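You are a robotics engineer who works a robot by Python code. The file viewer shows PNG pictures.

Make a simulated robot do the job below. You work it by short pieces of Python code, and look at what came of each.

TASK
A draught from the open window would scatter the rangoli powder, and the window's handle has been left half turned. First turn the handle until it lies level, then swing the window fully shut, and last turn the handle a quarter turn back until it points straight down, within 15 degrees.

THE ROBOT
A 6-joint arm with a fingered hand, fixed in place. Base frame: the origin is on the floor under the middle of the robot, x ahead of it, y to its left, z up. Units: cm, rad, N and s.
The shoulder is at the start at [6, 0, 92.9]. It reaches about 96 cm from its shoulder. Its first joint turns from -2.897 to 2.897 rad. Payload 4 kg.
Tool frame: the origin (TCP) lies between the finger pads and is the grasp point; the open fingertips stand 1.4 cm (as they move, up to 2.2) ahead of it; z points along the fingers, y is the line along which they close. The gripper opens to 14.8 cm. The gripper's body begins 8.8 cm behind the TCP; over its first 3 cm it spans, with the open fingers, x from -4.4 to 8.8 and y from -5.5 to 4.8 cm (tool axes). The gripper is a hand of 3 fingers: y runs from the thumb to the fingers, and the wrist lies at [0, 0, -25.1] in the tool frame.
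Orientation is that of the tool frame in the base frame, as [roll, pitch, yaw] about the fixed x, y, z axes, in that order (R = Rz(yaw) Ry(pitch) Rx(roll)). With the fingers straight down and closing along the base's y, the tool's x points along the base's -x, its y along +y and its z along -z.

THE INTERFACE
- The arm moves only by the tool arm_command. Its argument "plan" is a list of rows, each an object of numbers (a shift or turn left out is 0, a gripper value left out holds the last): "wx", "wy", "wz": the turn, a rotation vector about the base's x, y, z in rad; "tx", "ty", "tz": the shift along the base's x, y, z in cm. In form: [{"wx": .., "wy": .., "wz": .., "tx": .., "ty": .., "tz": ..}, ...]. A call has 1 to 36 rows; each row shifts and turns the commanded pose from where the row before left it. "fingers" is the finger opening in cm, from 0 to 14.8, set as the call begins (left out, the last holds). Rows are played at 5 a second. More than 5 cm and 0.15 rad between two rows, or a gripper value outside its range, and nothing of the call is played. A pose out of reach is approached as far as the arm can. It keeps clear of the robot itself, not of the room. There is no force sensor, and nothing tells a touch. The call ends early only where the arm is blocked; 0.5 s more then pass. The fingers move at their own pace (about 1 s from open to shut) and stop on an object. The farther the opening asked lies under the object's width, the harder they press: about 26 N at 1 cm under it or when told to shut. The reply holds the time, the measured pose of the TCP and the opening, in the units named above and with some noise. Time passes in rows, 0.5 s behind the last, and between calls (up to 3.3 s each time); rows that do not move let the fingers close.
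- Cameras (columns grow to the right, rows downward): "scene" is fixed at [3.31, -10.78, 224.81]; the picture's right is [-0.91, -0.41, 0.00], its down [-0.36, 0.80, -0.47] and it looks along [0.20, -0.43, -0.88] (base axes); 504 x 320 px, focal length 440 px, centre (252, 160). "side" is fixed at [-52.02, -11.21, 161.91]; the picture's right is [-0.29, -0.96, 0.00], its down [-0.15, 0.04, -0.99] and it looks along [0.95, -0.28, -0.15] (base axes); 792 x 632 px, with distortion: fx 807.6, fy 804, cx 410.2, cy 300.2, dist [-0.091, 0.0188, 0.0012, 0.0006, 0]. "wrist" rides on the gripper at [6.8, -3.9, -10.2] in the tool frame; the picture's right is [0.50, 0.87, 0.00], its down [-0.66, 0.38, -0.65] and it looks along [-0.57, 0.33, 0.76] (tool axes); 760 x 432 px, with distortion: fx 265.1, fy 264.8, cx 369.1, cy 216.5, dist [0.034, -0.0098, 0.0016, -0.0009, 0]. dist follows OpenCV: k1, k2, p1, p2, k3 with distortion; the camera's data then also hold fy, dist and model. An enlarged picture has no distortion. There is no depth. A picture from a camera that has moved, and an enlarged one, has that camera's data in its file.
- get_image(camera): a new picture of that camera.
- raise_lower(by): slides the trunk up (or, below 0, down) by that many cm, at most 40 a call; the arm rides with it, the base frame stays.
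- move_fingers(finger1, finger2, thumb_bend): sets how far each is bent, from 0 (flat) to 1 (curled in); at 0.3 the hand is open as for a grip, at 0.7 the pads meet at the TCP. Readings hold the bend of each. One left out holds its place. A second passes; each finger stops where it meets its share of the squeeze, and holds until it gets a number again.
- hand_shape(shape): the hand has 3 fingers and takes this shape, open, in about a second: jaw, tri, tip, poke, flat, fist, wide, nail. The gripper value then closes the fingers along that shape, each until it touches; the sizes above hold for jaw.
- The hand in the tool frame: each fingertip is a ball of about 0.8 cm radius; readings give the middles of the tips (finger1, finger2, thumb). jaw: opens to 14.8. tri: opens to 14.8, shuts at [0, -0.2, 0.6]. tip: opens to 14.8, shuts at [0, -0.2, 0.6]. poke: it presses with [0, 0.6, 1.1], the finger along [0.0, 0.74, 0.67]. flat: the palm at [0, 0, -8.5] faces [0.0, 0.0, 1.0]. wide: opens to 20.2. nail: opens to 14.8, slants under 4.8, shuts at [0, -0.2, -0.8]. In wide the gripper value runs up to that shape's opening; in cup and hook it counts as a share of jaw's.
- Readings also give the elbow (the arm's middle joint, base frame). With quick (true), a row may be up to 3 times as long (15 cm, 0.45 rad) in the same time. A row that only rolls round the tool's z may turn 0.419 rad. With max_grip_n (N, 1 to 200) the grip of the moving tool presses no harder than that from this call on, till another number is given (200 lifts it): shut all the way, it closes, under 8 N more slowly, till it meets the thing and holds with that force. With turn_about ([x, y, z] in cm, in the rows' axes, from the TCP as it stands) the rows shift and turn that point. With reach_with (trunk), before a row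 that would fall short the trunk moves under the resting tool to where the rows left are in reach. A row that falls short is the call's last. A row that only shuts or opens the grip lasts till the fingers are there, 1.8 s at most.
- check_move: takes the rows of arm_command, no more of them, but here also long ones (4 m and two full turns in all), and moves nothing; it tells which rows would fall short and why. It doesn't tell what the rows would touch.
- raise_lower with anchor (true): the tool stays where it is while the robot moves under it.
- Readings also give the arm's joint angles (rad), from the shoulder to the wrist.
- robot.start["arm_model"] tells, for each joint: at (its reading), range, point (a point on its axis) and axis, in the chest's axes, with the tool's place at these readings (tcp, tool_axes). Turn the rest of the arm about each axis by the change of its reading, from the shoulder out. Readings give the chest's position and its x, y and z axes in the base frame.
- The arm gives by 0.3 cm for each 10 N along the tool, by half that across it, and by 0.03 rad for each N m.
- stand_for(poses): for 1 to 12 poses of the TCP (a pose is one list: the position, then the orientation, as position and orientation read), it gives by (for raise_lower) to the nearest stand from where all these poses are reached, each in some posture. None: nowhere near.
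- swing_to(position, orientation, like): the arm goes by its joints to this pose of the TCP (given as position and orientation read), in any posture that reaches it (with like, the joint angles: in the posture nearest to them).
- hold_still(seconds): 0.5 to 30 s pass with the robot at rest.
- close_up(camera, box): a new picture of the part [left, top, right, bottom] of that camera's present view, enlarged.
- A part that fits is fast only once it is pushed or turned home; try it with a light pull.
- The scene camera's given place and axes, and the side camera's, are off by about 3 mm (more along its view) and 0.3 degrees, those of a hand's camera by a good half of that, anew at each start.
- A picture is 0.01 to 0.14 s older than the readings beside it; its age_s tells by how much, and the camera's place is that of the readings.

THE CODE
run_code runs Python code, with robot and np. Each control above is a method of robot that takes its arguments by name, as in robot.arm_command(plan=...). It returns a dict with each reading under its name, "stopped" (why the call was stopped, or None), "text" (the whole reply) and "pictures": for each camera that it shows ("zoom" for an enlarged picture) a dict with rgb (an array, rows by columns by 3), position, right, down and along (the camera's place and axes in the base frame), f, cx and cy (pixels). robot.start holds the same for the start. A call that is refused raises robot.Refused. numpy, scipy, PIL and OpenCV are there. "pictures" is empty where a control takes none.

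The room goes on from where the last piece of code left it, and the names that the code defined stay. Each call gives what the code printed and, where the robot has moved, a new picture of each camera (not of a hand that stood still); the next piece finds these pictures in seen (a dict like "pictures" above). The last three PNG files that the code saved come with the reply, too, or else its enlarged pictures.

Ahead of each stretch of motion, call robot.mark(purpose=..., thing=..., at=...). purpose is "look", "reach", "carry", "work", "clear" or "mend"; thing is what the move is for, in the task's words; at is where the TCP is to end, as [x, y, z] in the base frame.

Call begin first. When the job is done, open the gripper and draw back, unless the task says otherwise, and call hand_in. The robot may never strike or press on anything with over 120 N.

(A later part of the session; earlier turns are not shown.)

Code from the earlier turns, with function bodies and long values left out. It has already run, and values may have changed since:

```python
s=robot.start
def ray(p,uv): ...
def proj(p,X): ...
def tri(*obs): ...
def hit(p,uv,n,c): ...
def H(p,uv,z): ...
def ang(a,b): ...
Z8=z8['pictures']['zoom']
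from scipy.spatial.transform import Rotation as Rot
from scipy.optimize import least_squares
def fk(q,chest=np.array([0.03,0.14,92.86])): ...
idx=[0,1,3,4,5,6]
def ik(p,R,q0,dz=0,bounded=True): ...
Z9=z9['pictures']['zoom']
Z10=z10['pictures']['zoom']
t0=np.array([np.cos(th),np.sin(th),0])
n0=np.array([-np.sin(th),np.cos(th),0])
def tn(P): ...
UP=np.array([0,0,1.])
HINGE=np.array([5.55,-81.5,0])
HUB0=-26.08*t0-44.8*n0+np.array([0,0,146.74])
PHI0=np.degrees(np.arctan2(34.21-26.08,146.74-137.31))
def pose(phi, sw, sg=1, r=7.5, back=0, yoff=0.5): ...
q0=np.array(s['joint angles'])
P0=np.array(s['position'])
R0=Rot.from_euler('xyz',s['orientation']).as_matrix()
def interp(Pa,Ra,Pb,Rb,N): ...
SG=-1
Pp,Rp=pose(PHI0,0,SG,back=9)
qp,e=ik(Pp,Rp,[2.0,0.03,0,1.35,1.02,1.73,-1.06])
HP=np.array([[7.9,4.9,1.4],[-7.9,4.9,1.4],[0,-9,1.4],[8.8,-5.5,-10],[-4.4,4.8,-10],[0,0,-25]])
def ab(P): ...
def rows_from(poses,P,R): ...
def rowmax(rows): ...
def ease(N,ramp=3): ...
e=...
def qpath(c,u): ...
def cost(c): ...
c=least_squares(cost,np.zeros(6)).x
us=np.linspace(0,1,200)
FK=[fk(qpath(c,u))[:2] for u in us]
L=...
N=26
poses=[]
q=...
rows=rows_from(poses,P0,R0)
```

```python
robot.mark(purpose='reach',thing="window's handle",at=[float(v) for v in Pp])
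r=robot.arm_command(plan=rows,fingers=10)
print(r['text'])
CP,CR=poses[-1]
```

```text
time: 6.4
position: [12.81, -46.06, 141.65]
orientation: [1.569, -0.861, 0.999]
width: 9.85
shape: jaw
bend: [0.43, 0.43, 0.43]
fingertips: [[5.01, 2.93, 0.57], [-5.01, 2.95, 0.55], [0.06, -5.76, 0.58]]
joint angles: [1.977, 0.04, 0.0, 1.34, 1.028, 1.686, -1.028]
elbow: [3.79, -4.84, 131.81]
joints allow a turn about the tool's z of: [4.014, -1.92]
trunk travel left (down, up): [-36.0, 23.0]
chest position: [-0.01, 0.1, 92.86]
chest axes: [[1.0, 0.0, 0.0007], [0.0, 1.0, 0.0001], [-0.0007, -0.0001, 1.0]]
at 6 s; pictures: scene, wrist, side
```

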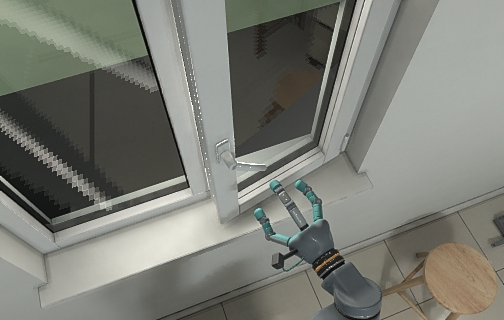

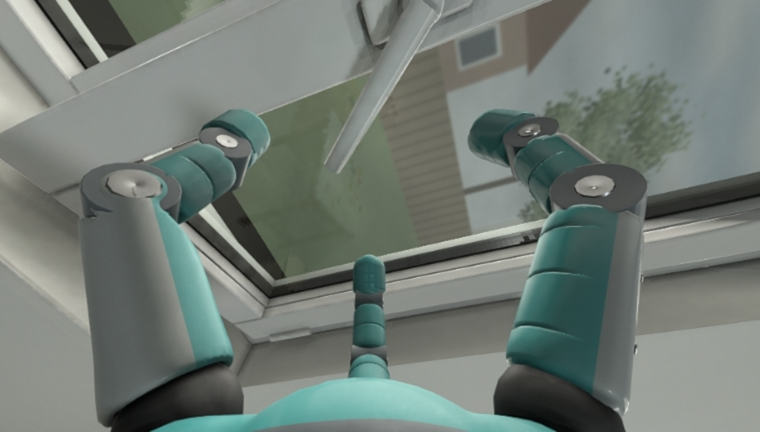

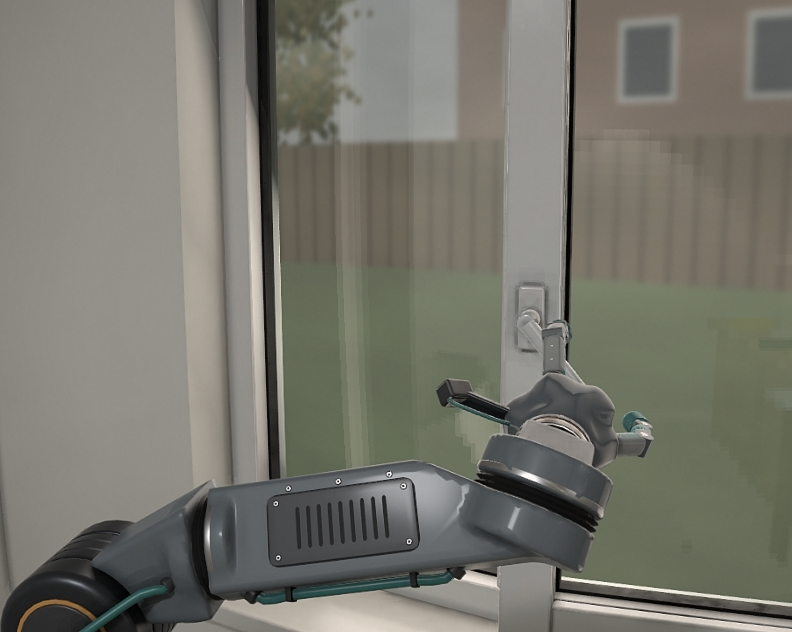

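```python
W1=seen['wrist']
TIP=np.array([19.16,-53.24,137.31])
print(proj(W1,[TIP,HUB0,[5.55,-81.5,109.5],[5.55,-81.5,118],[21.02,-49.84,141.97]]))
za=robot.close_up(camera='wrist',box=[280,0,480,190])
zb=robot.close_up(camera='wrist',box=[220,270,350,370])
ZA=za['pictures']['zoom'];ZB=zb['pictures']['zoom']
print(proj(ZA,[TIP,HUB0,[21.02,-49.84,141.97]]),proj(ZB,[[5.55,-81.5,109.5],[5.55,-81.5,118]]))
print(za['text'])
print(Rot.from_matrix(CR).as_euler('xyz'))
```

```text
[[332.38 172.71]
 [423.9    8.85]
 [268.23 338.22]
 [308.82 330.55]
 [369.25 111.22]]
[[269.69 393.94]
 [480.23  20.  ]
 [355.14 251.92]] [[307.41 295.67]
 [482.27 264.35]]
2.32 times; it has an f, cx and cy of its own
[ 1.57 -0.86  0.99]
at 6 s; pictures: 018_zoom.png, 019_zoom.png
```

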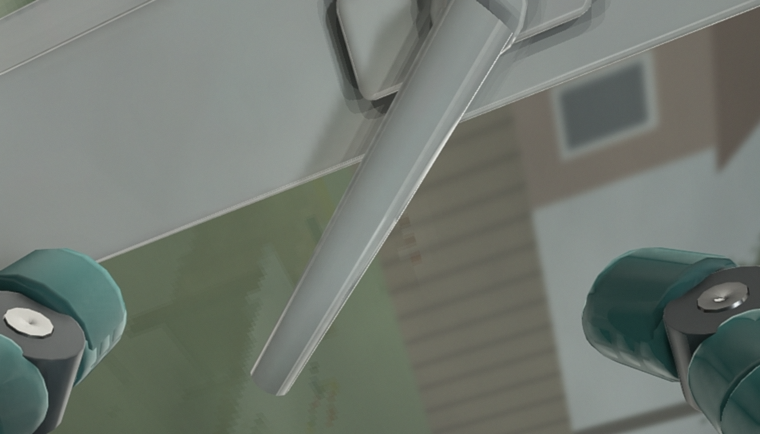

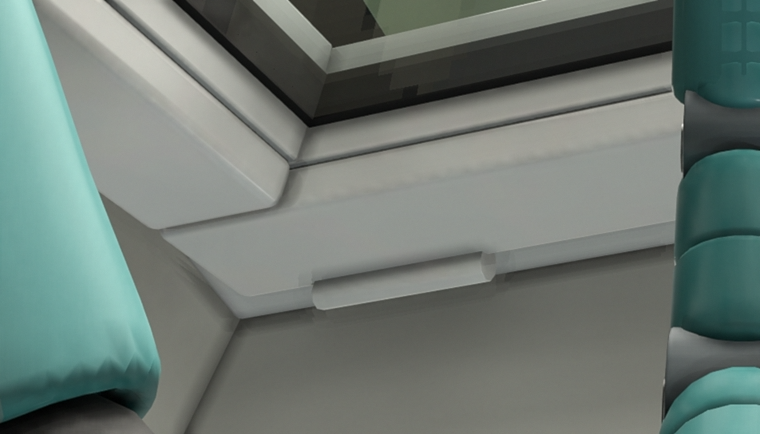

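```python
print('hinge top',tri((Z8,(234,97)),(ZB,(488,266))),'tip',tri((Z10,(581,588)),(Z9,(424,237)),(ZA,(268,385))))
CP=0.3*CP+0.7*np.array(r['position'])
def go(poses,**kw):
    global CP,CR,r
    rows=rows_from(poses,CP,CR)
    r=robot.arm_command(plan=rows,**kw)
    CP,CR=poses[-1]
    Rm=Rot.from_euler('xyz',r['orientation']).as_matrix()
    print(r['text']);print('stopped',r['stopped'],'err (tool axes)',(np.array(r['position'])-CP)@CR,'rot err',(Rot.from_matrix(CR.T@Rm).as_rotvec()).round(3).tolist())
    return r
Pg,Rg=pose(PHI0,0,SG,back=0)
robot.mark(purpose='reach',thing="window's handle",at=[float(v) for v in Pg])
Pa=CP.copy()
go([(Pa+(Pg-Pa)*u,Rg) for u in ease(7,2.5)])
```

```text
hinge top (array([  5.52, -81.51, 118.26]), [0.07, 0.07]) tip (array([ 19.22, -53.04, 137.51]), [0.08, 0.2, 0.2])
time: 8.2
position: [20.56, -50.68, 141.27]
orientation: [1.569, -0.859, 0.997]
width: 9.85
shape: jaw
bend: [0.43, 0.43, 0.43]
fingertips: [[5.01, 2.93, 0.57], [-5.01, 2.95, 0.55], [0.06, -5.76, 0.58]]
joint angles: [1.742, 0.099, 0.0, 1.274, 1.093, 1.389, -0.894]
elbow: [4.72, -7.56, 131.91]
joints allow a turn about the tool's z of: [3.84, -2.094]
trunk travel left (down, up): [-36.0, 23.0]
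chest position: [-0.0, 0.09, 92.86]
chest axes: [[1.0, 0.0, 0.0006], [0.0, 1.0, 0.0003], [-0.0006, -0.0003, 1.0]]
stopped None err (tool axes) [-0.06 -0.11  0.05] rot err [-0.0, 0.001, -0.0]
at 8 s; pictures: scene, wrist, side
```

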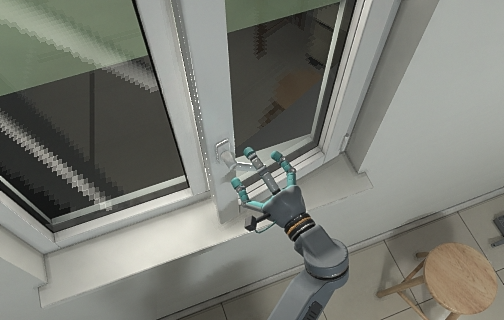

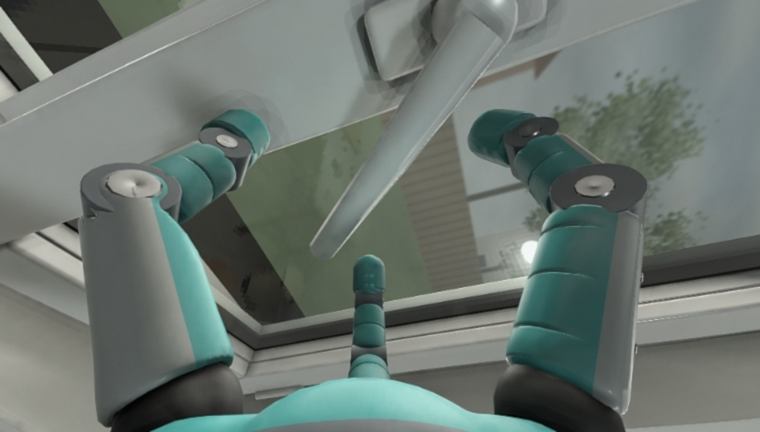

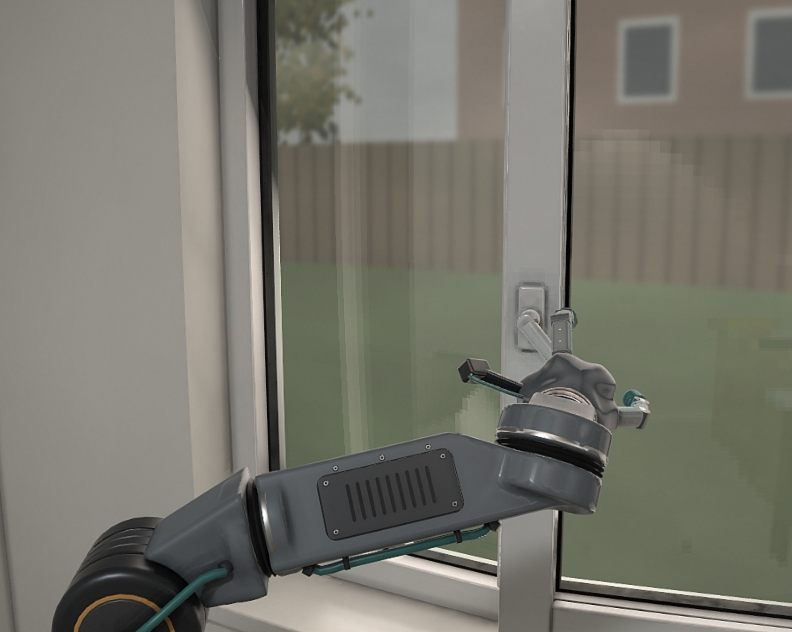

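```python
W2=seen['wrist']
Rm=Rot.from_euler('xyz',r['orientation']).as_matrix()
T,e=tri((W1,(332,170)),(W2,(321,251)),(Z10,(581,588)));print('tip',T,e,'in tool',(T-r['position'])@Rm)
go([(CP,CR)],fingers=0)
```

```text
tip [ 19.19 -52.94 137.48] [0.06, 0.1, 0.14] in tool [-4.6  -0.48  0.08]
time: 13.9
position: [20.38, -50.99, 141.4]
orientation: [1.566, -0.861, 0.999]
width: 1.12
shape: jaw
bend: [0.72, 0.71, 0.63]
fingertips: [[0.49, -0.22, 0.58], [-0.5, -0.25, 0.59], [0.02, -1.46, 0.05]]
joint angles: [1.742, 0.106, 0.0, 1.262, 1.091, 1.389, -0.887]
elbow: [4.63, -7.72, 131.5]
joints allow a turn about the tool's z of: [3.84, -2.094]
trunk travel left (down, up): [-36.0, 23.0]
chest position: [-0.18, -0.17, 92.86]
chest axes: [[1.0, -0.0001, 0.0012], [0.0001, 1.0, 0.0012], [-0.0012, -0.0012, 1.0]]
stopped None err (tool axes) [-0.19  0.24  0.06] rot err [-0.002, 0.003, 0.002]
at 14 s; pictures: scene, wrist, side
```

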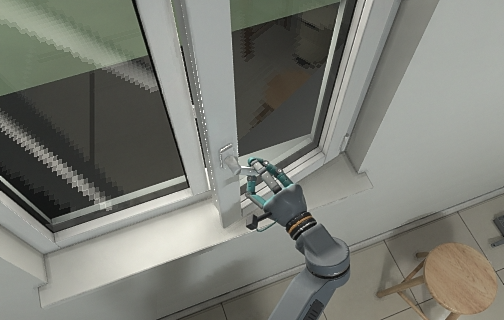

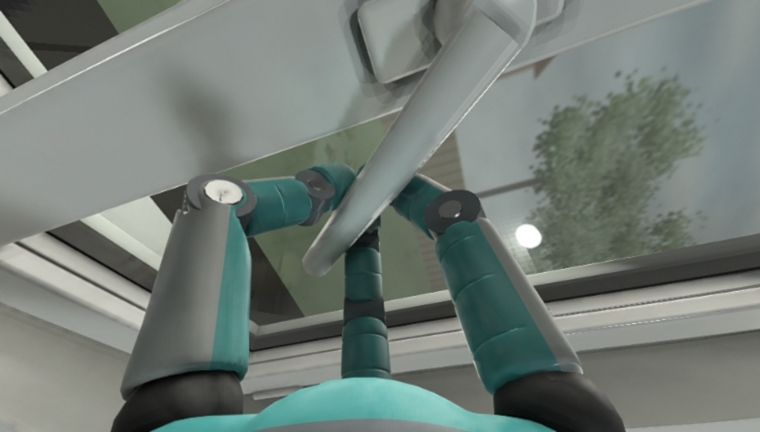

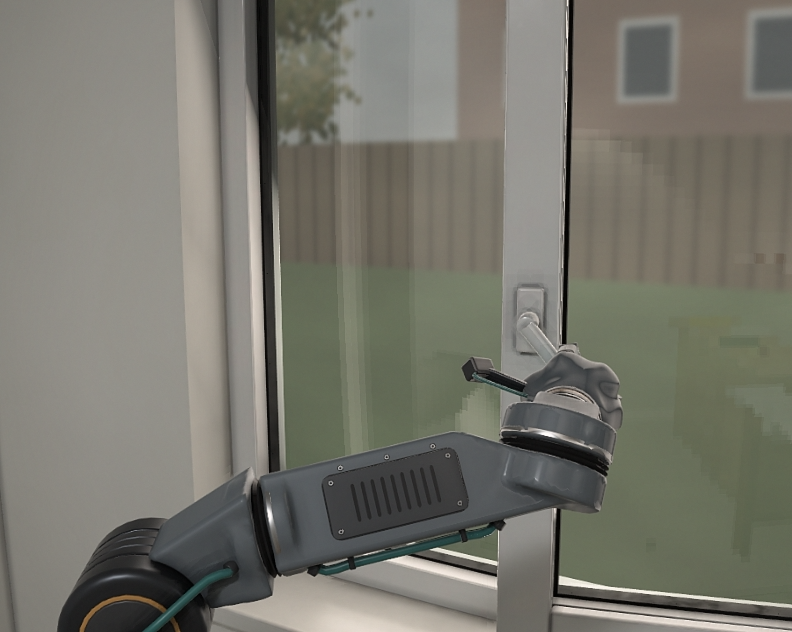

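```python
W3=seen['wrist']
zc=robot.close_up(camera='wrist',box=[260,130,480,300])
zd=robot.close_up(camera='scene',box=[208,132,300,200])
ze=robot.close_up(camera='side',box=[500,275,612,425])
ZC,ZD,ZE=[z['pictures']['zoom'] for z in (zc,zd,ze)]
```

```text
at 14 s; pictures: 024_zoom.png, 025_zoom.png, 026_zoom.png
```

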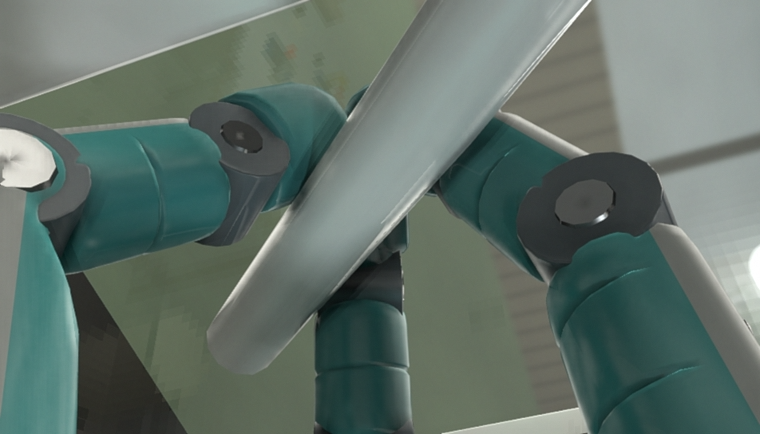

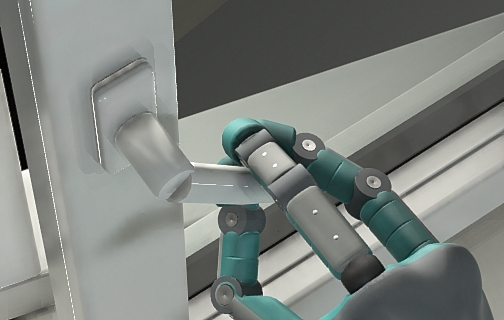

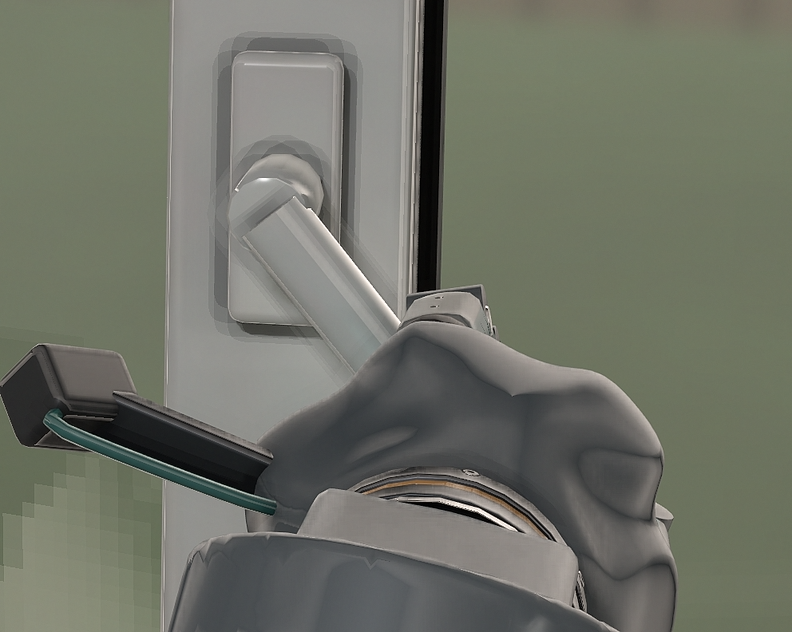

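```python
Rm=Rot.from_euler('xyz',r['orientation']).as_matrix();Pm=np.array(r['position'])
def swing_of(P):
    a=np.arctan2(*(P-HINGE)[[1,0]]);b=np.arctan2(*(HUB0-HINGE)[[1,0]]);return np.degrees(b-a)
Hn,e=tri((ZD,(175,187)),(ZE,(268,216)));print('hub',Hn,e,tn(Hn),swing_of(Hn),'tool',(Hn-Pm)@Rm)
T,e=tri((ZC,(240,345)),(W3,(318,266)),(W3,(318,266)))if False else (None,None)
for sw in (-1.5,-2,-2.5,-3):
    Pt=pose(PHI0,sw,SG,r=12.15,yoff=0)[0];Pc=pose(PHI0,sw,SG,r=7.5,yoff=0)[0]
    print(sw,proj(ZC,[Pt,Pc]).ravel(),(Pc-Pm)@Rm)
print(proj(ZC,np.array(r['fingertips'])@Rm.T+Pm))
```

```text
hub [ 22.1  -45.61 146.77] [0.1, 0.1] [-26.22 -43.38 146.77] -2.074530982617252 tool [ 7.63 -0.63 -1.47]
-1.5 [245.02 351.87 347.24 210.3 ] [ 0.11 -0.65 -0.96]
-2 [244.11 363.35 347.64 223.3 ] [ 0.08 -0.61 -1.26]
-2.5 [243.23 375.17 348.11 236.84] [ 0.05 -0.58 -1.56]
-3 [242.38 387.34 348.66 250.94] [ 0.02 -0.54 -1.86]
[[379.06 154.22]
 [352.93 188.5 ]
 [307.89 161.33]]
at 14 s; pictures: none, as the robot has not moved
```

```python
def frame(sw):
    Rz=Rot.from_euler('z',-sw,degrees=True).as_matrix()
    return HINGE+Rz@(HUB0-HINGE),Rz@t0,Rz@n0
def about(P,R,C,ax,deg):
    Q=Rot.from_rotvec(np.array(ax)*np.radians(deg)).as_matrix();return C+Q@(P-C),Q@R
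hub,t,n=frame(-2.07)
ps=[about(CP,CR,hub,n,50*u) for u in ease(12)]
print(robot.check_move(plan=rows_from(ps,CP,CR))['text'])
robot.mark(purpose='work',thing="window's handle",at=[float(v) for v in ps[-1][0]])
go(ps)
```

```text
every row is in reach
fingertips at the last pose, as now bent (base frame): [[20.2, -52.6, 147.0], [19.7, -53.3, 147.0], [19.5, -52.6, 145.7]]
time: 16.8
position: [19.57, -52.44, 146.57]
orientation: [1.517, -0.02, 0.988]
width: 1.21
shape: jaw
bend: [0.73, 0.73, 0.61]
fingertips: [[0.4, -0.84, 0.44], [-0.51, -0.8, 0.48], [-0.02, -1.78, 0.12]]
joint angles: [1.759, 0.206, 0.0, 0.997, 1.079, 1.401, -1.574]
elbow: [3.8, -11.34, 130.43]
joints allow a turn about the tool's z of: [4.538, -1.396]
trunk travel left (down, up): [-36.0, 23.0]
chest position: [0.03, -0.01, 92.94]
chest axes: [[1.0, 0.0, -0.0007], [0.0, 1.0, -0.0005], [0.0007, 0.0005, 1.0]]
stopped None err (tool axes) [ 0.3  -0.67  0.08] rot err [-0.026, -0.021, 0.032]
at 17 s; pictures: scene, wrist, side
```

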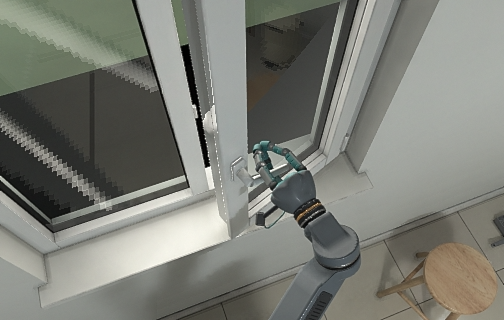

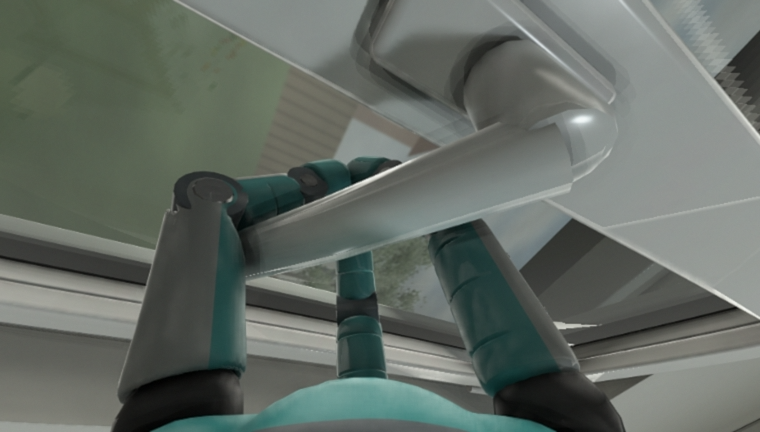

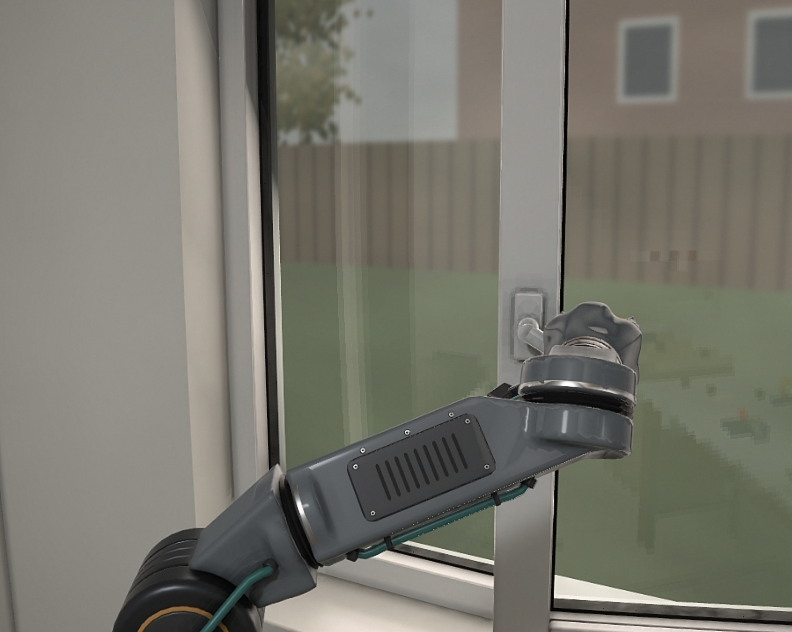

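```python
W4=seen['wrist']
zd=robot.close_up(camera='scene',box=[212,132,304,204])
ze=robot.close_up(camera='side',box=[490,275,602,385])
zc=robot.close_up(camera='wrist',box=[160,100,480,320])
ZC,ZD,ZE=[z['pictures']['zoom'] for z in (zc,zd,ze)]
```

```text
at 19 s; pictures: 030_zoom.png, 031_zoom.png, 032_zoom.png
```

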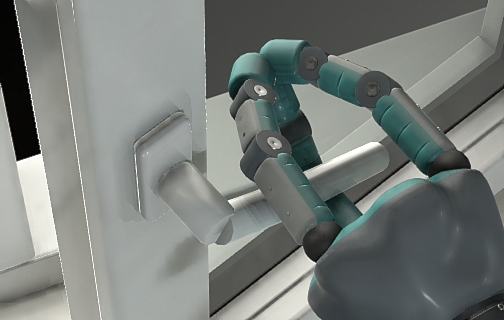

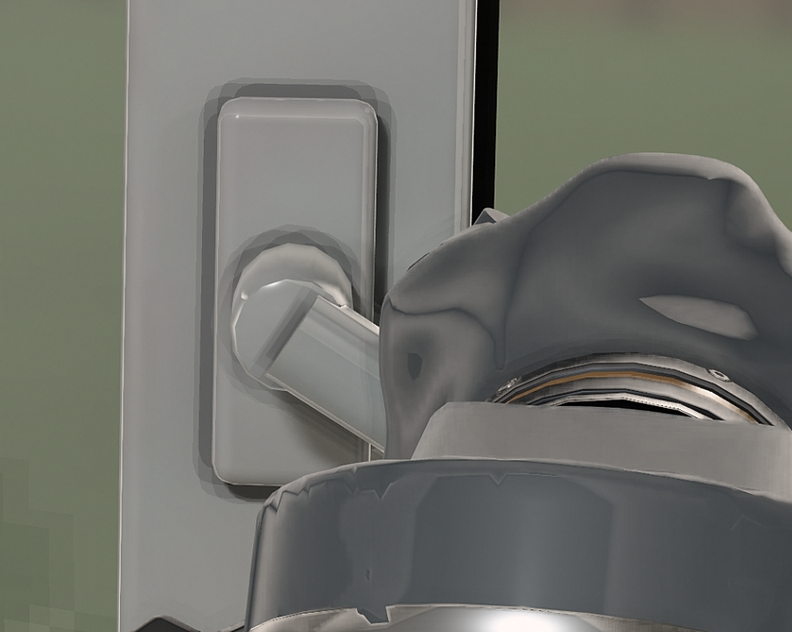

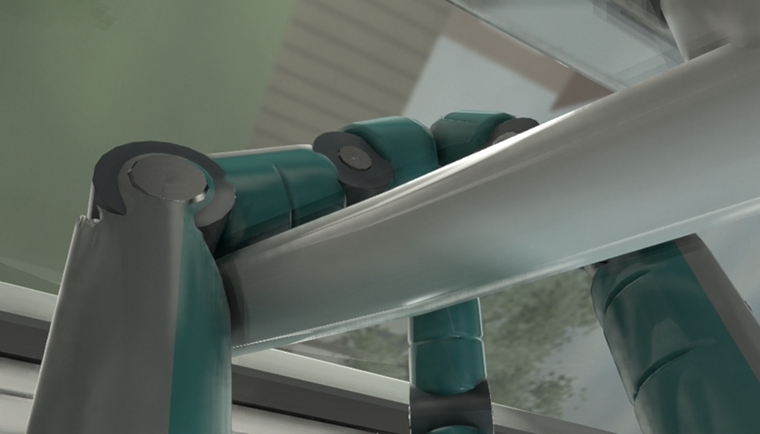

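```python
Rm=Rot.from_euler('xyz',r['orientation']).as_matrix();Pm=np.array(r['position'])
Hn,e=tri((ZD,(222,229)),(ZE,(287,335)));sw=swing_of(Hn);print('hub',Hn,e,sw,'tool',(Hn-Pm)@Rm)
hub,t,n=frame(sw)
T=hit(ZD,(386,153),n,n@hub-0.25);d=T-hub;print('tip',T,np.linalg.norm(d),np.degrees(np.arctan2(-d@t,-d[2])),'tool',(T-Pm)@Rm)
for phi in (54,57,60,63):
    Pt=pose(phi,sw,SG,r=12.2,yoff=0)[0];Pc=pose(phi,sw,SG,r=8.5,yoff=0)[0]
    print(phi,proj(ZD,[Pt]).ravel(),proj(ZC,[Pc]).ravel(),(Pc-Pm)@Rm)
# thumb joints in tool frame (pin faces ~1 cm off the thumb's plane)
def tool_hit(W,uv,R,P,x=1.0):
    return (hit(W,uv,R[:,0],R[:,0]@P+x)-P)@R
print('now', tool_hit(W4,(211,188),Rm,Pm,1.2),tool_hit(W4,(309,178),Rm,Pm,1.0))
def camtool(W):
    A=np.stack([W['right'],W['down'],W['along']],1);B=np.array([[.5,.866,0],[-.655,.378,-.653],[-.566,.327,.757]]).T
    R=A@B.T;return R,W['position']-R@np.array([6.8,-3.9,-10.2])
for W,a,b in ((s['pictures']['wrist'],(148,185),(166,113)),(W2,(134,184),(227,141)),(W3,(223,191),(316,181))):
    R,P=camtool(W);print(tool_hit(W,a,R,P,1.2),tool_hit(W,b,R,P,1.0))
print('tip to glass', (np.array(r['fingertips'])@Rm.T+Pm-hub)@n, (np.array(r['fingertips'])@Rm.T+Pm-hub)@t)
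```

```text
hub [ 18.59 -44.24 146.8 ] [0.01, 0.01] -7.541757274672171 tool [ 6.31  0.39 -5.32]
tip [ 14.23 -53.97 140.47] 12.369575803577472 59.53169136359659 tool [-4.34 -5.81 -3.93]
54 [376.16 174.17] [195.32 293.27] [-0.6  -4.57 -4.64]
57 [382.39 165.  ] [217.38 307.3 ] [-0.84 -4.2  -4.58]
60 [388.27 155.93] [238.95 320.05] [-1.06 -3.82 -4.53]
63 [393.77 146.96] [260.08 331.66] [-1.27 -3.43 -4.48]
now [ 1.2  -5.48 -4.25] [ 1.   -3.1  -1.62]
[ 1.2  -6.56 -5.  ] [ 1.   -7.85 -1.72]
[ 1.2  -6.77 -5.11] [ 1.   -6.05 -1.74]
[ 1.2  -5.21 -4.28] [ 1.   -2.87 -1.73]
tip to glass [-4.95 -4.86 -4.63] [-6.64 -7.55 -7.  ]
at 19 s; pictures: none, as the robot has not moved
```

```python
zf=robot.close_up(camera='scene',box=[170,70,260,150])
zg=robot.close_up(camera='scene',box=[180,150,290,245])
```

```text
at 21 s; pictures: 033_zoom.png, 034_zoom.png
```

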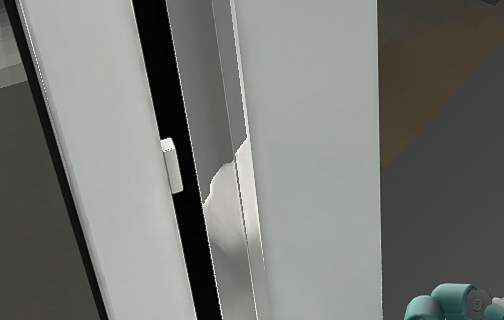

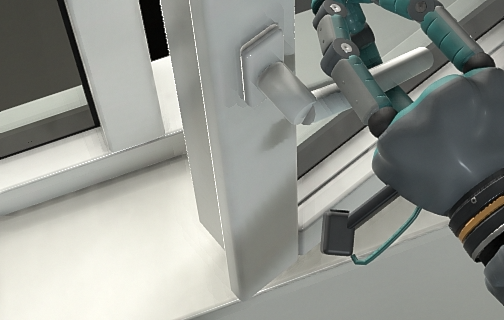

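```python
J=Pm+Rm@np.array([0,-5.48,-4.25])
ps=[(CP+about(J,Rm,hub,n,30*u)[0]-J,CR) for u in ease(8,2.5)]
print(ps[-1][0]-CP)
robot.mark(purpose='work',thing="window's handle",at=[float(v) for v in ps[-1][0]])
go(ps)
zd=robot.close_up(camera='scene',box=[212,125,304,200])
ze=robot.close_up(camera='side',box=[490,275,602,385])
ZD,ZE=[z['pictures']['zoom'] for z in (zd,ze)]
```

```text
[-0.9  -1.88  3.95]
time: 23.2
position: [18.38, -55.39, 151.15]
orientation: [1.502, -0.028, 0.991]
width: 1.51
shape: jaw
bend: [0.73, 0.73, 0.59]
fingertips: [[0.42, -1.0, 0.34], [-0.51, -1.02, 0.47], [-0.04, -2.16, 0.09]]
joint angles: [1.775, 0.522, 0.0, 0.278, 0.92, 1.489, -1.182]
elbow: [1.5, -22.1, 125.27]
joints allow a turn about the tool's z of: [0.0, 0.0]
trunk travel left (down, up): [-36.0, 23.0]
chest position: [0.05, -0.06, 92.93]
chest axes: [[1.0, 0.0001, -0.0009], [-0.0001, 1.0, 0.0004], [0.0009, -0.0004, 1.0]]
stopped None err (tool axes) [-0.76 -0.06  0.42] rot err [-0.041, -0.018, 0.04]
at 23 s; pictures: scene, wrist, side, 036_zoom.png, 037_zoom.png
```

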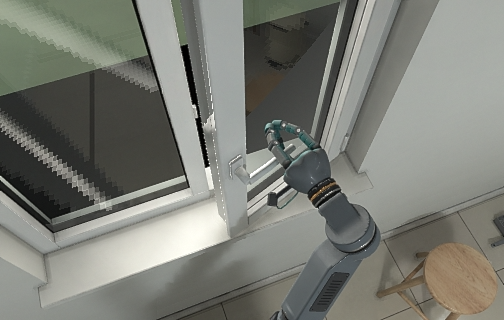

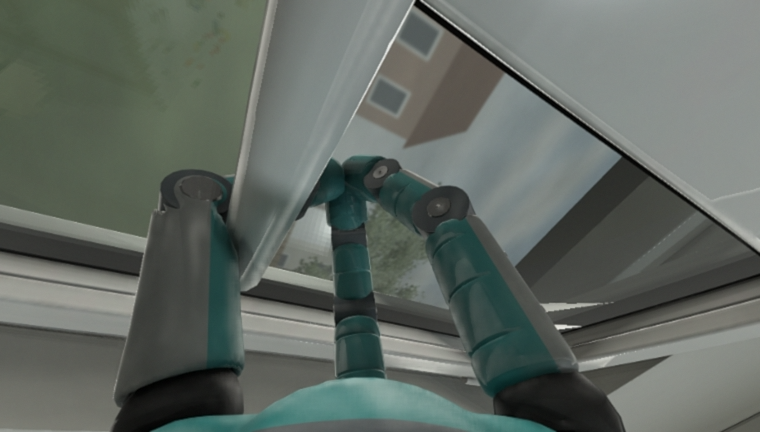

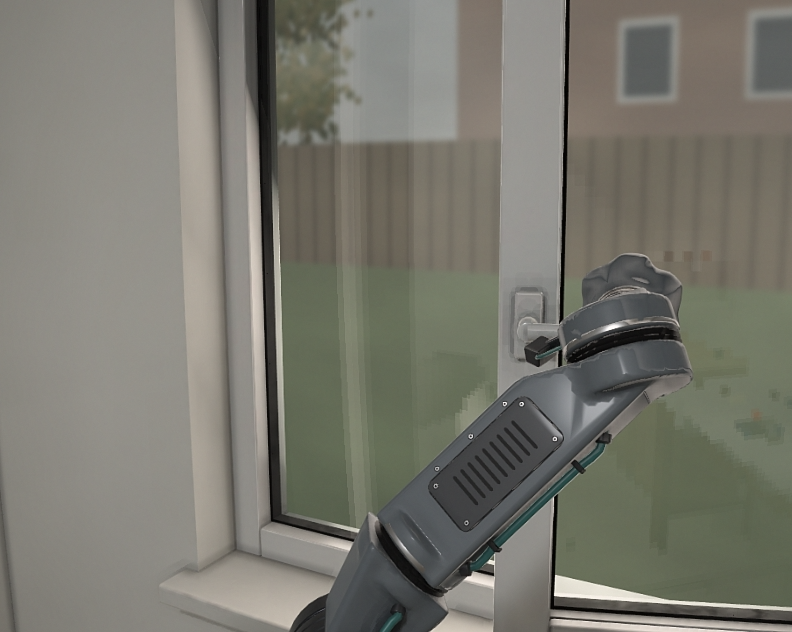

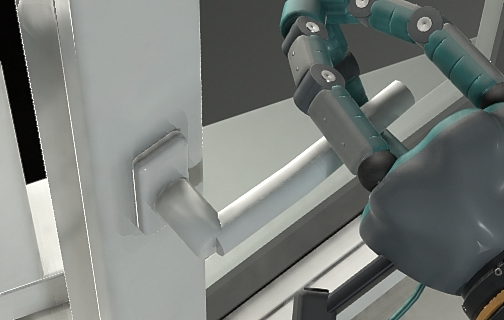

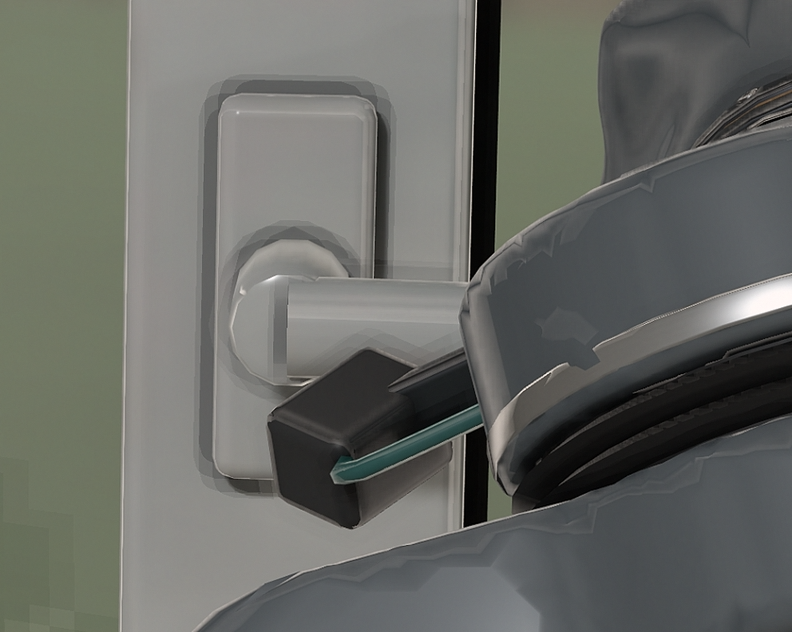

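```python
W5=seen['wrist']
Rm=Rot.from_euler('xyz',r['orientation']).as_matrix();Pm=np.array(r['position'])
Hn,e=tri((ZD,(214,236)),(ZE,(285,331)));sw=swing_of(Hn);print('hub',Hn,e,sw,'tool',(Hn-Pm)@Rm)
hub,t,n=frame(sw)
T=hit(ZD,(405,93),n,n@hub-0.25);d=T-hub;print('tip',T,np.linalg.norm(d),np.degrees(np.arctan2(-d@t,-d[2])),'tool',(T-Pm)@Rm)
a=hit(ZE,(292,277),n,n@hub);b=hit(ZE,(465,283),n,n@hub);d=b-a;print('top edge',np.degrees(np.arctan2(-d@t,-d[2])))
print('tips rel. lever plane', (np.array(r['fingertips'])@Rm.T+Pm-hub)@n)
print('thumb j1',tool_hit(W5,(198,188),Rm,Pm,1.2))
# closed geometry
for swc in (11.5,12,12.5): print(swc,frame(swc)[0],ab(frame(swc)[0]))
print('mullion corner',ab(H(zg['pictures']['zoom'],(163,134),107.5)),ab(H(zg['pictures']['zoom'],(108,150),107.5)))
print('sash bottom corner',H(zg['pictures']['zoom'],(243,301),105.5), H(zg['pictures']['zoom'],(227,262),105.5),H(zg['pictures']['zoom'],(198,220),106.5))
```

```text
hub [ 19.3  -44.63 146.75] [0.1, 0.1] -6.378342386518619 tool [ 9.38 -4.3  -5.43]
tip [ 14.09 -55.56 146.55] 12.233286852646046 89.11201328769555 tool [-2.62 -4.28 -3.8 ]
top edge 89.77329014959767
tips rel. lever plane [-4.47 -4.49 -4.25]
thumb j1 [ 1.2  -5.72 -4.6 ]
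11.5 [ 30.03 -50.53 146.74] [-14.49 -56.97 146.74]
12 [ 30.3  -50.75 146.74] [-14.46 -57.31 146.74]
12.5 [ 30.57 -50.96 146.74] [-14.42 -57.65 146.74]
mullion corner [-12.24 -64.33 107.5 ] [ -7.33 -64.57 107.5 ]
sash bottom corner [ 24.38 -44.01 105.5 ] [ 27.08 -46.53 105.5 ] [ 30.76 -48.59 106.5 ]
at 23 s; pictures: none, as the robot has not moved
```

```python
def plate_pts(sw):
    hub,t,n=frame(sw)
    return [hub+1.27*t-4.0*n+3.32*UP, hub-1.38*t-3.86*n+3.36*UP, hub+1.24*t-3.74*n-3.33*UP, hub]
for sw_ in (-6.5,-7,-7.5,-8): print(sw_,proj(ZD,plate_pts(sw_)).ravel(),proj(ZE,plate_pts(sw_)).ravel()[:2])
def push_pose(phi,sw,r_=9.0,ly=-4.8,lz=-1.5,yaw=0):
    # the lever's axis lies at (y=ly, z=lz) in the tool frame, r_ from the neck
    P,R=pose(phi,sw,SG,r=r_,yoff=0)
    R=Rot.from_euler('z',-yaw,degrees=True).as_matrix()@R
    return P-R@np.array([0,ly,lz]),R
for dz in (6,12,16):
    q=np.array([1.8,.2,0,1.2,1.1,1.4,-1.7]);print('dz',dz)
    for a in [dict(phi=90,sw=-7.3,lz=3,yaw=7),dict(phi=90,sw=-7.3,yaw=7),dict(phi=90,sw=3,yaw=3),dict(phi=90,sw=13),dict(phi=60,sw=13),dict(phi=30,sw=13),dict(phi=-5,sw=13),dict(phi=-5,sw=13,ly=-7,lz=12)]:
        P,R=push_pose(**a);q,e=ik(P,R,q,dz);print(a,P,q,round(e,2))
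```

```text
-6.5 [133.57 162.79 181.45 131.94 143.39 230.74 211.77 240.58] [223.03 105.4 ]
-7 [138.46 168.13 186.07 136.82 148.01 235.8  217.11 245.31] [222.39 108.18]
-7.5 [143.41 173.44 190.75 141.68 152.7  240.84 222.5  250.01] [221.91 110.98]
-8 [148.43 178.72 195.49 146.52 157.44 245.85 227.95 254.68] [221.61 113.82]
dz 6
{'phi': 90, 'sw': -7.3, 'lz': 3, 'yaw': 7} [ 12.32 -50.78 151.54] [ 1.95  0.23  0.    0.94  0.99  1.67 -1.68] 0.0
{'phi': 90, 'sw': -7.3, 'yaw': 7} [ 16.11 -53.21 151.54] [ 1.84  0.27  0.    0.89  1.    1.54 -1.6 ] 0.0
{'phi': 90, 'sw': 3, 'yaw': 3} [ 21.06 -55.48 151.54] [ 1.68  0.23  0.    0.95  0.99  1.23 -1.46] 0.0
{'phi': 90, 'sw': 13} [ 25.4  -58.51 151.54] [ 1.52  0.25  0.    0.92  0.91  0.94 -1.25] 0.0
{'phi': 60, 'sw': 13} [ 24.54 -59.34 146.4 ] [ 1.54  0.2   0.    1.17  1.13  0.89 -0.99] 0.0
{'phi': 30, 'sw': 13} [ 25.65 -58.28 141.35] [ 1.52  0.14  0.    1.42  1.34  0.83 -0.72] 0.0
{'phi': -5, 'sw': 13} [ 29.   -55.04 137.36] [ 1.42  0.06  0.    1.65  1.57  0.73 -0.33] 0.0
{'phi': -5, 'sw': 13, 'ly': -7, 'lz': 12} [ 18.05 -46.85 137.16] [ 1.76 -0.15  0.    1.87  1.37  1.13 -0.41] 0.0
dz 12
{'phi': 90, 'sw': -7.3, 'lz': 3, 'yaw': 7} [ 12.32 -50.78 151.54] [ 1.95  0.16  0.    1.26  1.04  1.65 -1.91] 0.0
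{'phi': 90, 'sw': -7.3, 'yaw': 7} [ 16.11 -53.21 151.54] [ 1.84  0.19  0.    1.21  1.08  1.52 -1.84] 0.0
{'phi': 90, 'sw': 3, 'yaw': 3} [ 21.06 -55.48 151.54] [ 1.68  0.16  0.    1.26  1.15  1.18 -1.71] 0.0
{'phi': 90, 'sw': 13} [ 25.4  -58.51 151.54] [ 1.52  0.17  0.    1.24  1.17  0.85 -1.56] 0.0
{'phi': 60, 'sw': 13} [ 24.54 -59.34 146.4 ] [ 1.54  0.17  0.    1.41  1.36  0.86 -1.29] 0.0
{'phi': 30, 'sw': 13} [ 25.65 -58.28 141.35] [ 1.52  0.14  0.    1.62  1.55  0.85 -1.02] 0.0
{'phi': -5, 'sw': 13} [ 29.   -55.04 137.36] [ 1.42  0.08  0.    1.82  1.78  0.8  -0.65] 0.0
{'phi': -5, 'sw': 13, 'ly': -7, 'lz': 12} [ 18.05 -46.85 137.16] [ 1.76 -0.13  0.    2.05  1.49  1.17 -0.65] 0.0
dz 16
{'phi': 90, 'sw': -7.3, 'lz': 3, 'yaw': 7} [ 12.32 -50.78 151.54] [ 1.95  0.14  0.    1.42  1.07  1.65 -2.05] 0.0
{'phi': 90, 'sw': -7.3, 'yaw': 7} [ 16.11 -53.21 151.54] [ 1.84  0.17  0.    1.38  1.12  1.51 -1.98] 0.0
{'phi': 90, 'sw': 3, 'yaw': 3} [ 21.06 -55.48 151.54] [ 1.68  0.13  0.    1.42  1.24  1.18 -1.87] 0.0
{'phi': 90, 'sw': 13} [ 25.4  -58.51 151.54] [ 1.52  0.15  0.    1.4   1.33  0.84 -1.76] 0.0
{'phi': 60, 'sw': 13} [ 24.54 -59.34 146.4 ] [ 1.54  0.16  0.    1.55  1.49  0.88 -1.48] 0.0
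{'phi': 30, 'sw': 13} [ 25.65 -58.28 141.35] [ 1.52  0.15  0.    1.73  1.67  0.89 -1.21] 0.0
{'phi': -5, 'sw': 13} [ 29.   -55.04 137.36] [ 1.42  0.1   0.    1.92  1.89  0.87 -0.84] 0.0
{'phi': -5, 'sw': 13, 'ly': -7, 'lz': 12} [ 18.05 -46.85 137.16] [ 1.75 -0.09  0.    2.15  1.56  1.21 -0.82] 0.0
at 23 s; pictures: none, as the robot has not moved
```

```python
hub,t,n=frame(-6.4)
Pb=CP+6.6*(-CR[:,2])-0.9*UP
robot.mark(purpose='clear',thing="window's handle",at=[float(v) for v in Pb])
r=robot.move_fingers(finger1=0.64,finger2=0.64,thumb_bend=0.32)
print(r['text'])
Rm=Rot.from_euler('xyz',r['orientation']).as_matrix();Pm=np.array(r['position'])
lev=(hub-9.3*t-Pm)@Rm
print('err',(Pm-CP)@CR,Rot.from_matrix(CR.T@Rm).as_rotvec().round(3).tolist(),'lever in tool',lev)
if r['fingertips'][2][1]<-7.3 and -5<lev[1]<-3.3:
    Pa=CP.copy()
    go([(Pa+6.6*u*(-CR[:,2])-0.9*min(1,3*u)*UP,CR) for u in ease(6,2.2)])
```

```text
time: 25.0
position: [18.51, -54.42, 150.76]
orientation: [1.54, 0.011, 1.009]
width: 7.11
shape: fingers
bend: [0.64, 0.64, 0.35]
fingertips: [[1.63, 0.91, 0.61], [-1.65, 0.93, 0.57], [-0.06, -7.54, 0.73]]
joint angles: [1.778, 0.524, 0.0, 0.246, 0.874, 1.553, -1.211]
elbow: [1.36, -22.24, 124.85]
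trunk travel left (down, up): [-36.0, 23.0]
chest position: [-0.08, -0.07, 92.92]
chest axes: [[1.0, 0.0, 0.0007], [0.0, 1.0, 0.0005], [-0.0007, -0.0005, 1.0]]
err [ 0.13 -0.43 -0.  ] [-0.003, 0.002, 0.002] lever in tool [-0.38 -3.91 -3.8 ]
time: 26.6
position: [12.94, -50.65, 149.75]
orientation: [1.539, 0.011, 1.007]
width: 7.74
shape: fingers
bend: [0.64, 0.64, 0.33]
fingertips: [[1.63, 0.91, 0.61], [-1.65, 0.93, 0.57], [0.0, -8.22, 0.47]]
joint angles: [1.93, 0.318, 0.0, 0.675, 0.986, 1.656, -1.499]
elbow: [0.31, -14.92, 128.97]
joints allow a turn about the tool's z of: [4.363, -1.396]
trunk travel left (down, up): [-36.0, 23.0]
chest position: [-0.07, -0.01, 92.78]
chest axes: [[1.0, 0.0, 0.0008], [0.0, 1.0, 0.0004], [-0.0008, -0.0004, 1.0]]
stopped None err (tool axes) [ 0.35 -0.35 -0.13] rot err [-0.004, -0.0, 0.002]
at 27 s; pictures: scene, wrist, side
```

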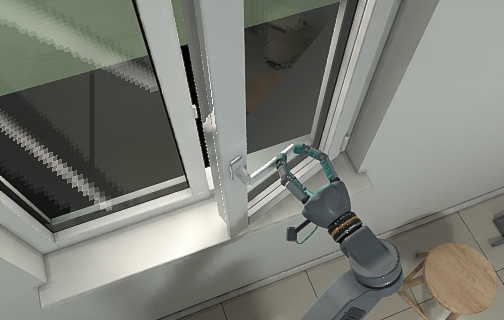

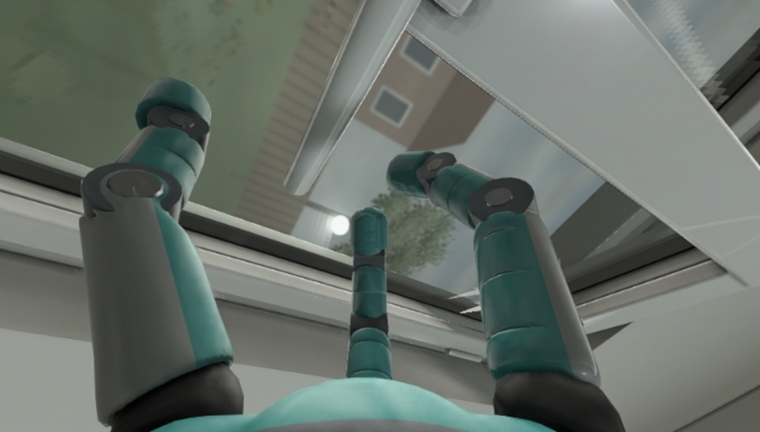

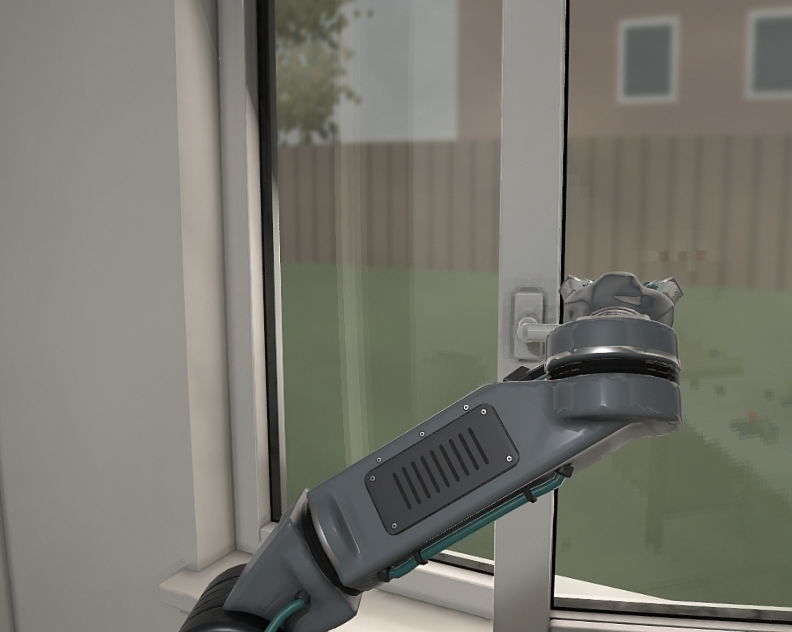

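```python
W6=seen['wrist']
Rm=Rot.from_euler('xyz',r['orientation']).as_matrix();Pm=np.array(r['position'])
print('pred tip px',proj(W6,[pose(89.3,-6.4,SG,r=12.15,yoff=0)[0]-0.25*n]),'lever in tool',(hub-9*t-Pm)@Rm)
Pq,Rq=push_pose(90,-6.4,r_=9.0,ly=-4.6,lz=2.7,yaw=6)
print(Pq,Pm)
robot.mark(purpose='reach',thing="window",at=[float(v) for v in Pq])
r=robot.raise_lower(by=11,anchor=True);print(r['text'])
CP=np.array(r['position']);CR=Rot.from_euler('xyz',r['orientation']).as_matrix()
go(interp(CP,CR,Pq,Rq,4),fingers=0)
```

```text
pred tip px [[293.01 183.2 ]] lever in tool [-0.31 -3.11  2.91]
[ 13.03 -51.1  151.34] [ 12.94 -50.65 149.75]
time: 28.8
position: [12.95, -50.61, 149.71]
orientation: [1.537, 0.012, 1.007]
width: 7.74
shape: fingers
bend: [0.64, 0.64, 0.33]
fingertips: [[1.63, 0.91, 0.61], [-1.65, 0.93, 0.57], [0.0, -8.22, 0.47]]
joint angles: [1.932, 0.141, 0.0, 1.328, 1.093, 1.634, -1.976]
elbow: [2.57, -8.64, 142.56]
trunk travel left (down, up): [-47.0, 12.0]
chest position: [-0.13, 0.04, 103.8]
chest axes: [[1.0, 0.0, 0.0007], [0.0, 1.0, 0.0002], [-0.0007, -0.0002, 1.0]]
time: 30.2
position: [13.02, -51.32, 151.52]
orientation: [1.575, -0.002, 1.001]
width: 3.38
shape: jaw
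bend: [0.7, 0.7, 0.5]
fingertips: [[0.5, 0.27, 0.65], [-0.67, 0.28, 0.76], [0.03, -4.48, 0.63]]
joint angles: [1.923, 0.168, 0.0, 1.208, 1.04, 1.621, -1.854]
elbow: [2.53, -9.61, 141.89]
joints allow a turn about the tool's z of: [4.712, -1.047]
trunk travel left (down, up): [-47.0, 12.0]
chest position: [-0.13, 0.03, 103.79]
chest axes: [[1.0, 0.0, 0.0007], [0.0, 1.0, 0.0003], [-0.0007, -0.0003, 1.0]]
stopped None err (tool axes) [-0.19  0.18  0.11] rot err [0.004, -0.001, 0.002]
at 30 s; pictures: scene, wrist, side
```

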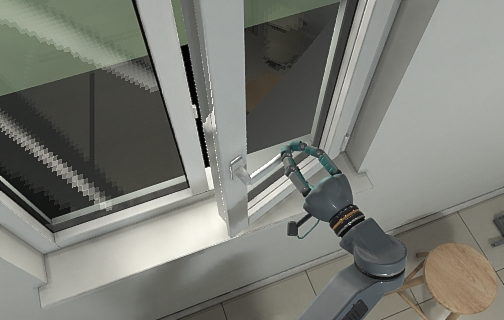

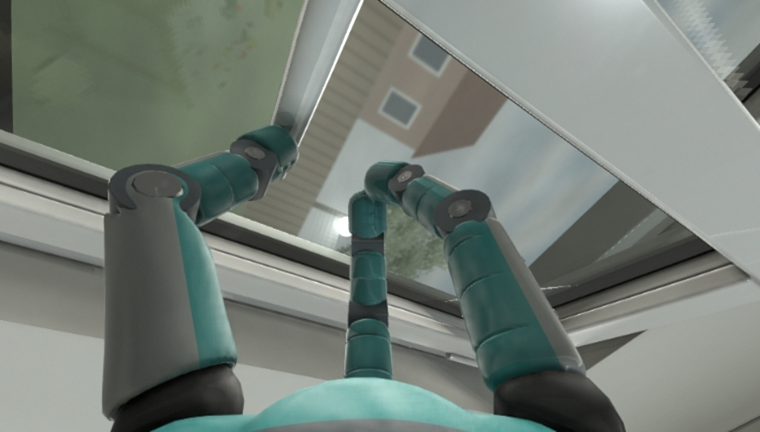

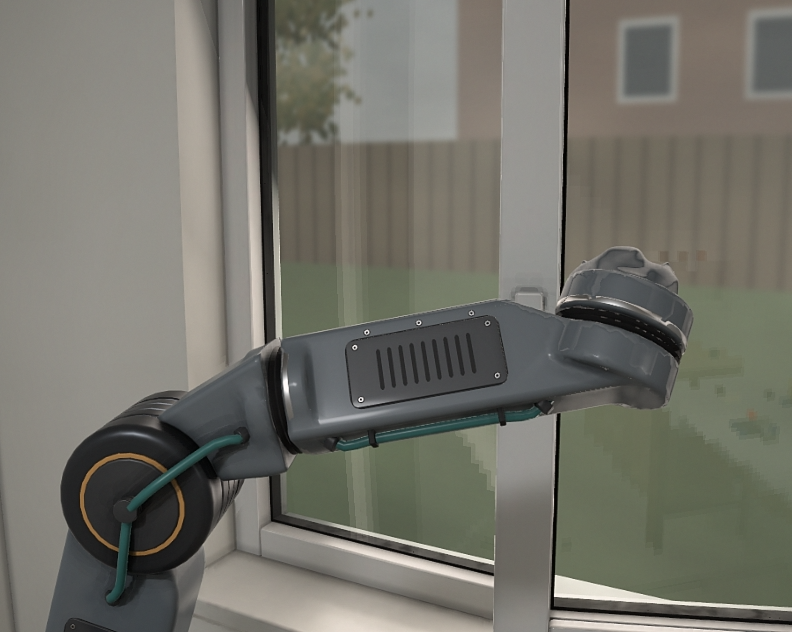

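```python
g=robot.get_image(camera='wrist');print(g['text'],g.keys())
zd=robot.close_up(camera='scene',box=[220,125,340,205])
zc=robot.close_up(camera='wrist',box=[180,60,480,260])
```

```text
taken dict_keys(['stopped', 'text', 'taken', 'pictures'])
at 32 s; pictures: 046_zoom.png, 047_zoom.png
```

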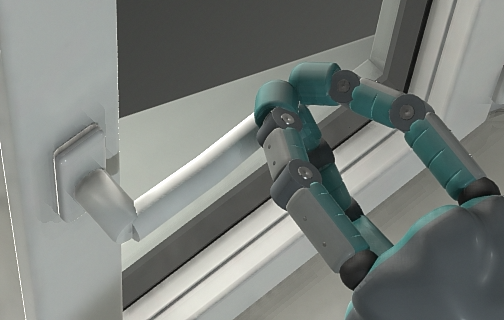

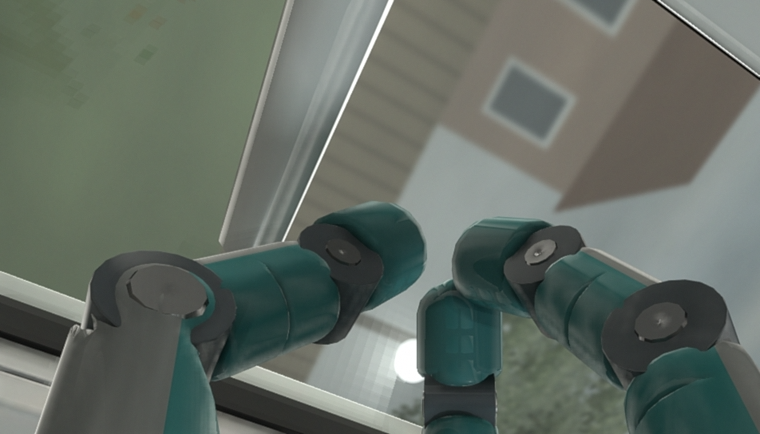

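```python
zc=robot.close_up(camera='wrist',box=[180,60,480,260]);ZC=zc['pictures']['zoom']
R_,P_=camtool(g['pictures']['wrist'])
print(tool_hit(ZC,(167,289),R_,P_,1.2),tool_hit(ZC,(343,251),R_,P_,1.0))
```

```text
[ 1.2  -4.99 -4.24] [ 1.   -2.98 -1.47]
at 32 s; pictures: 048_zoom.png
```

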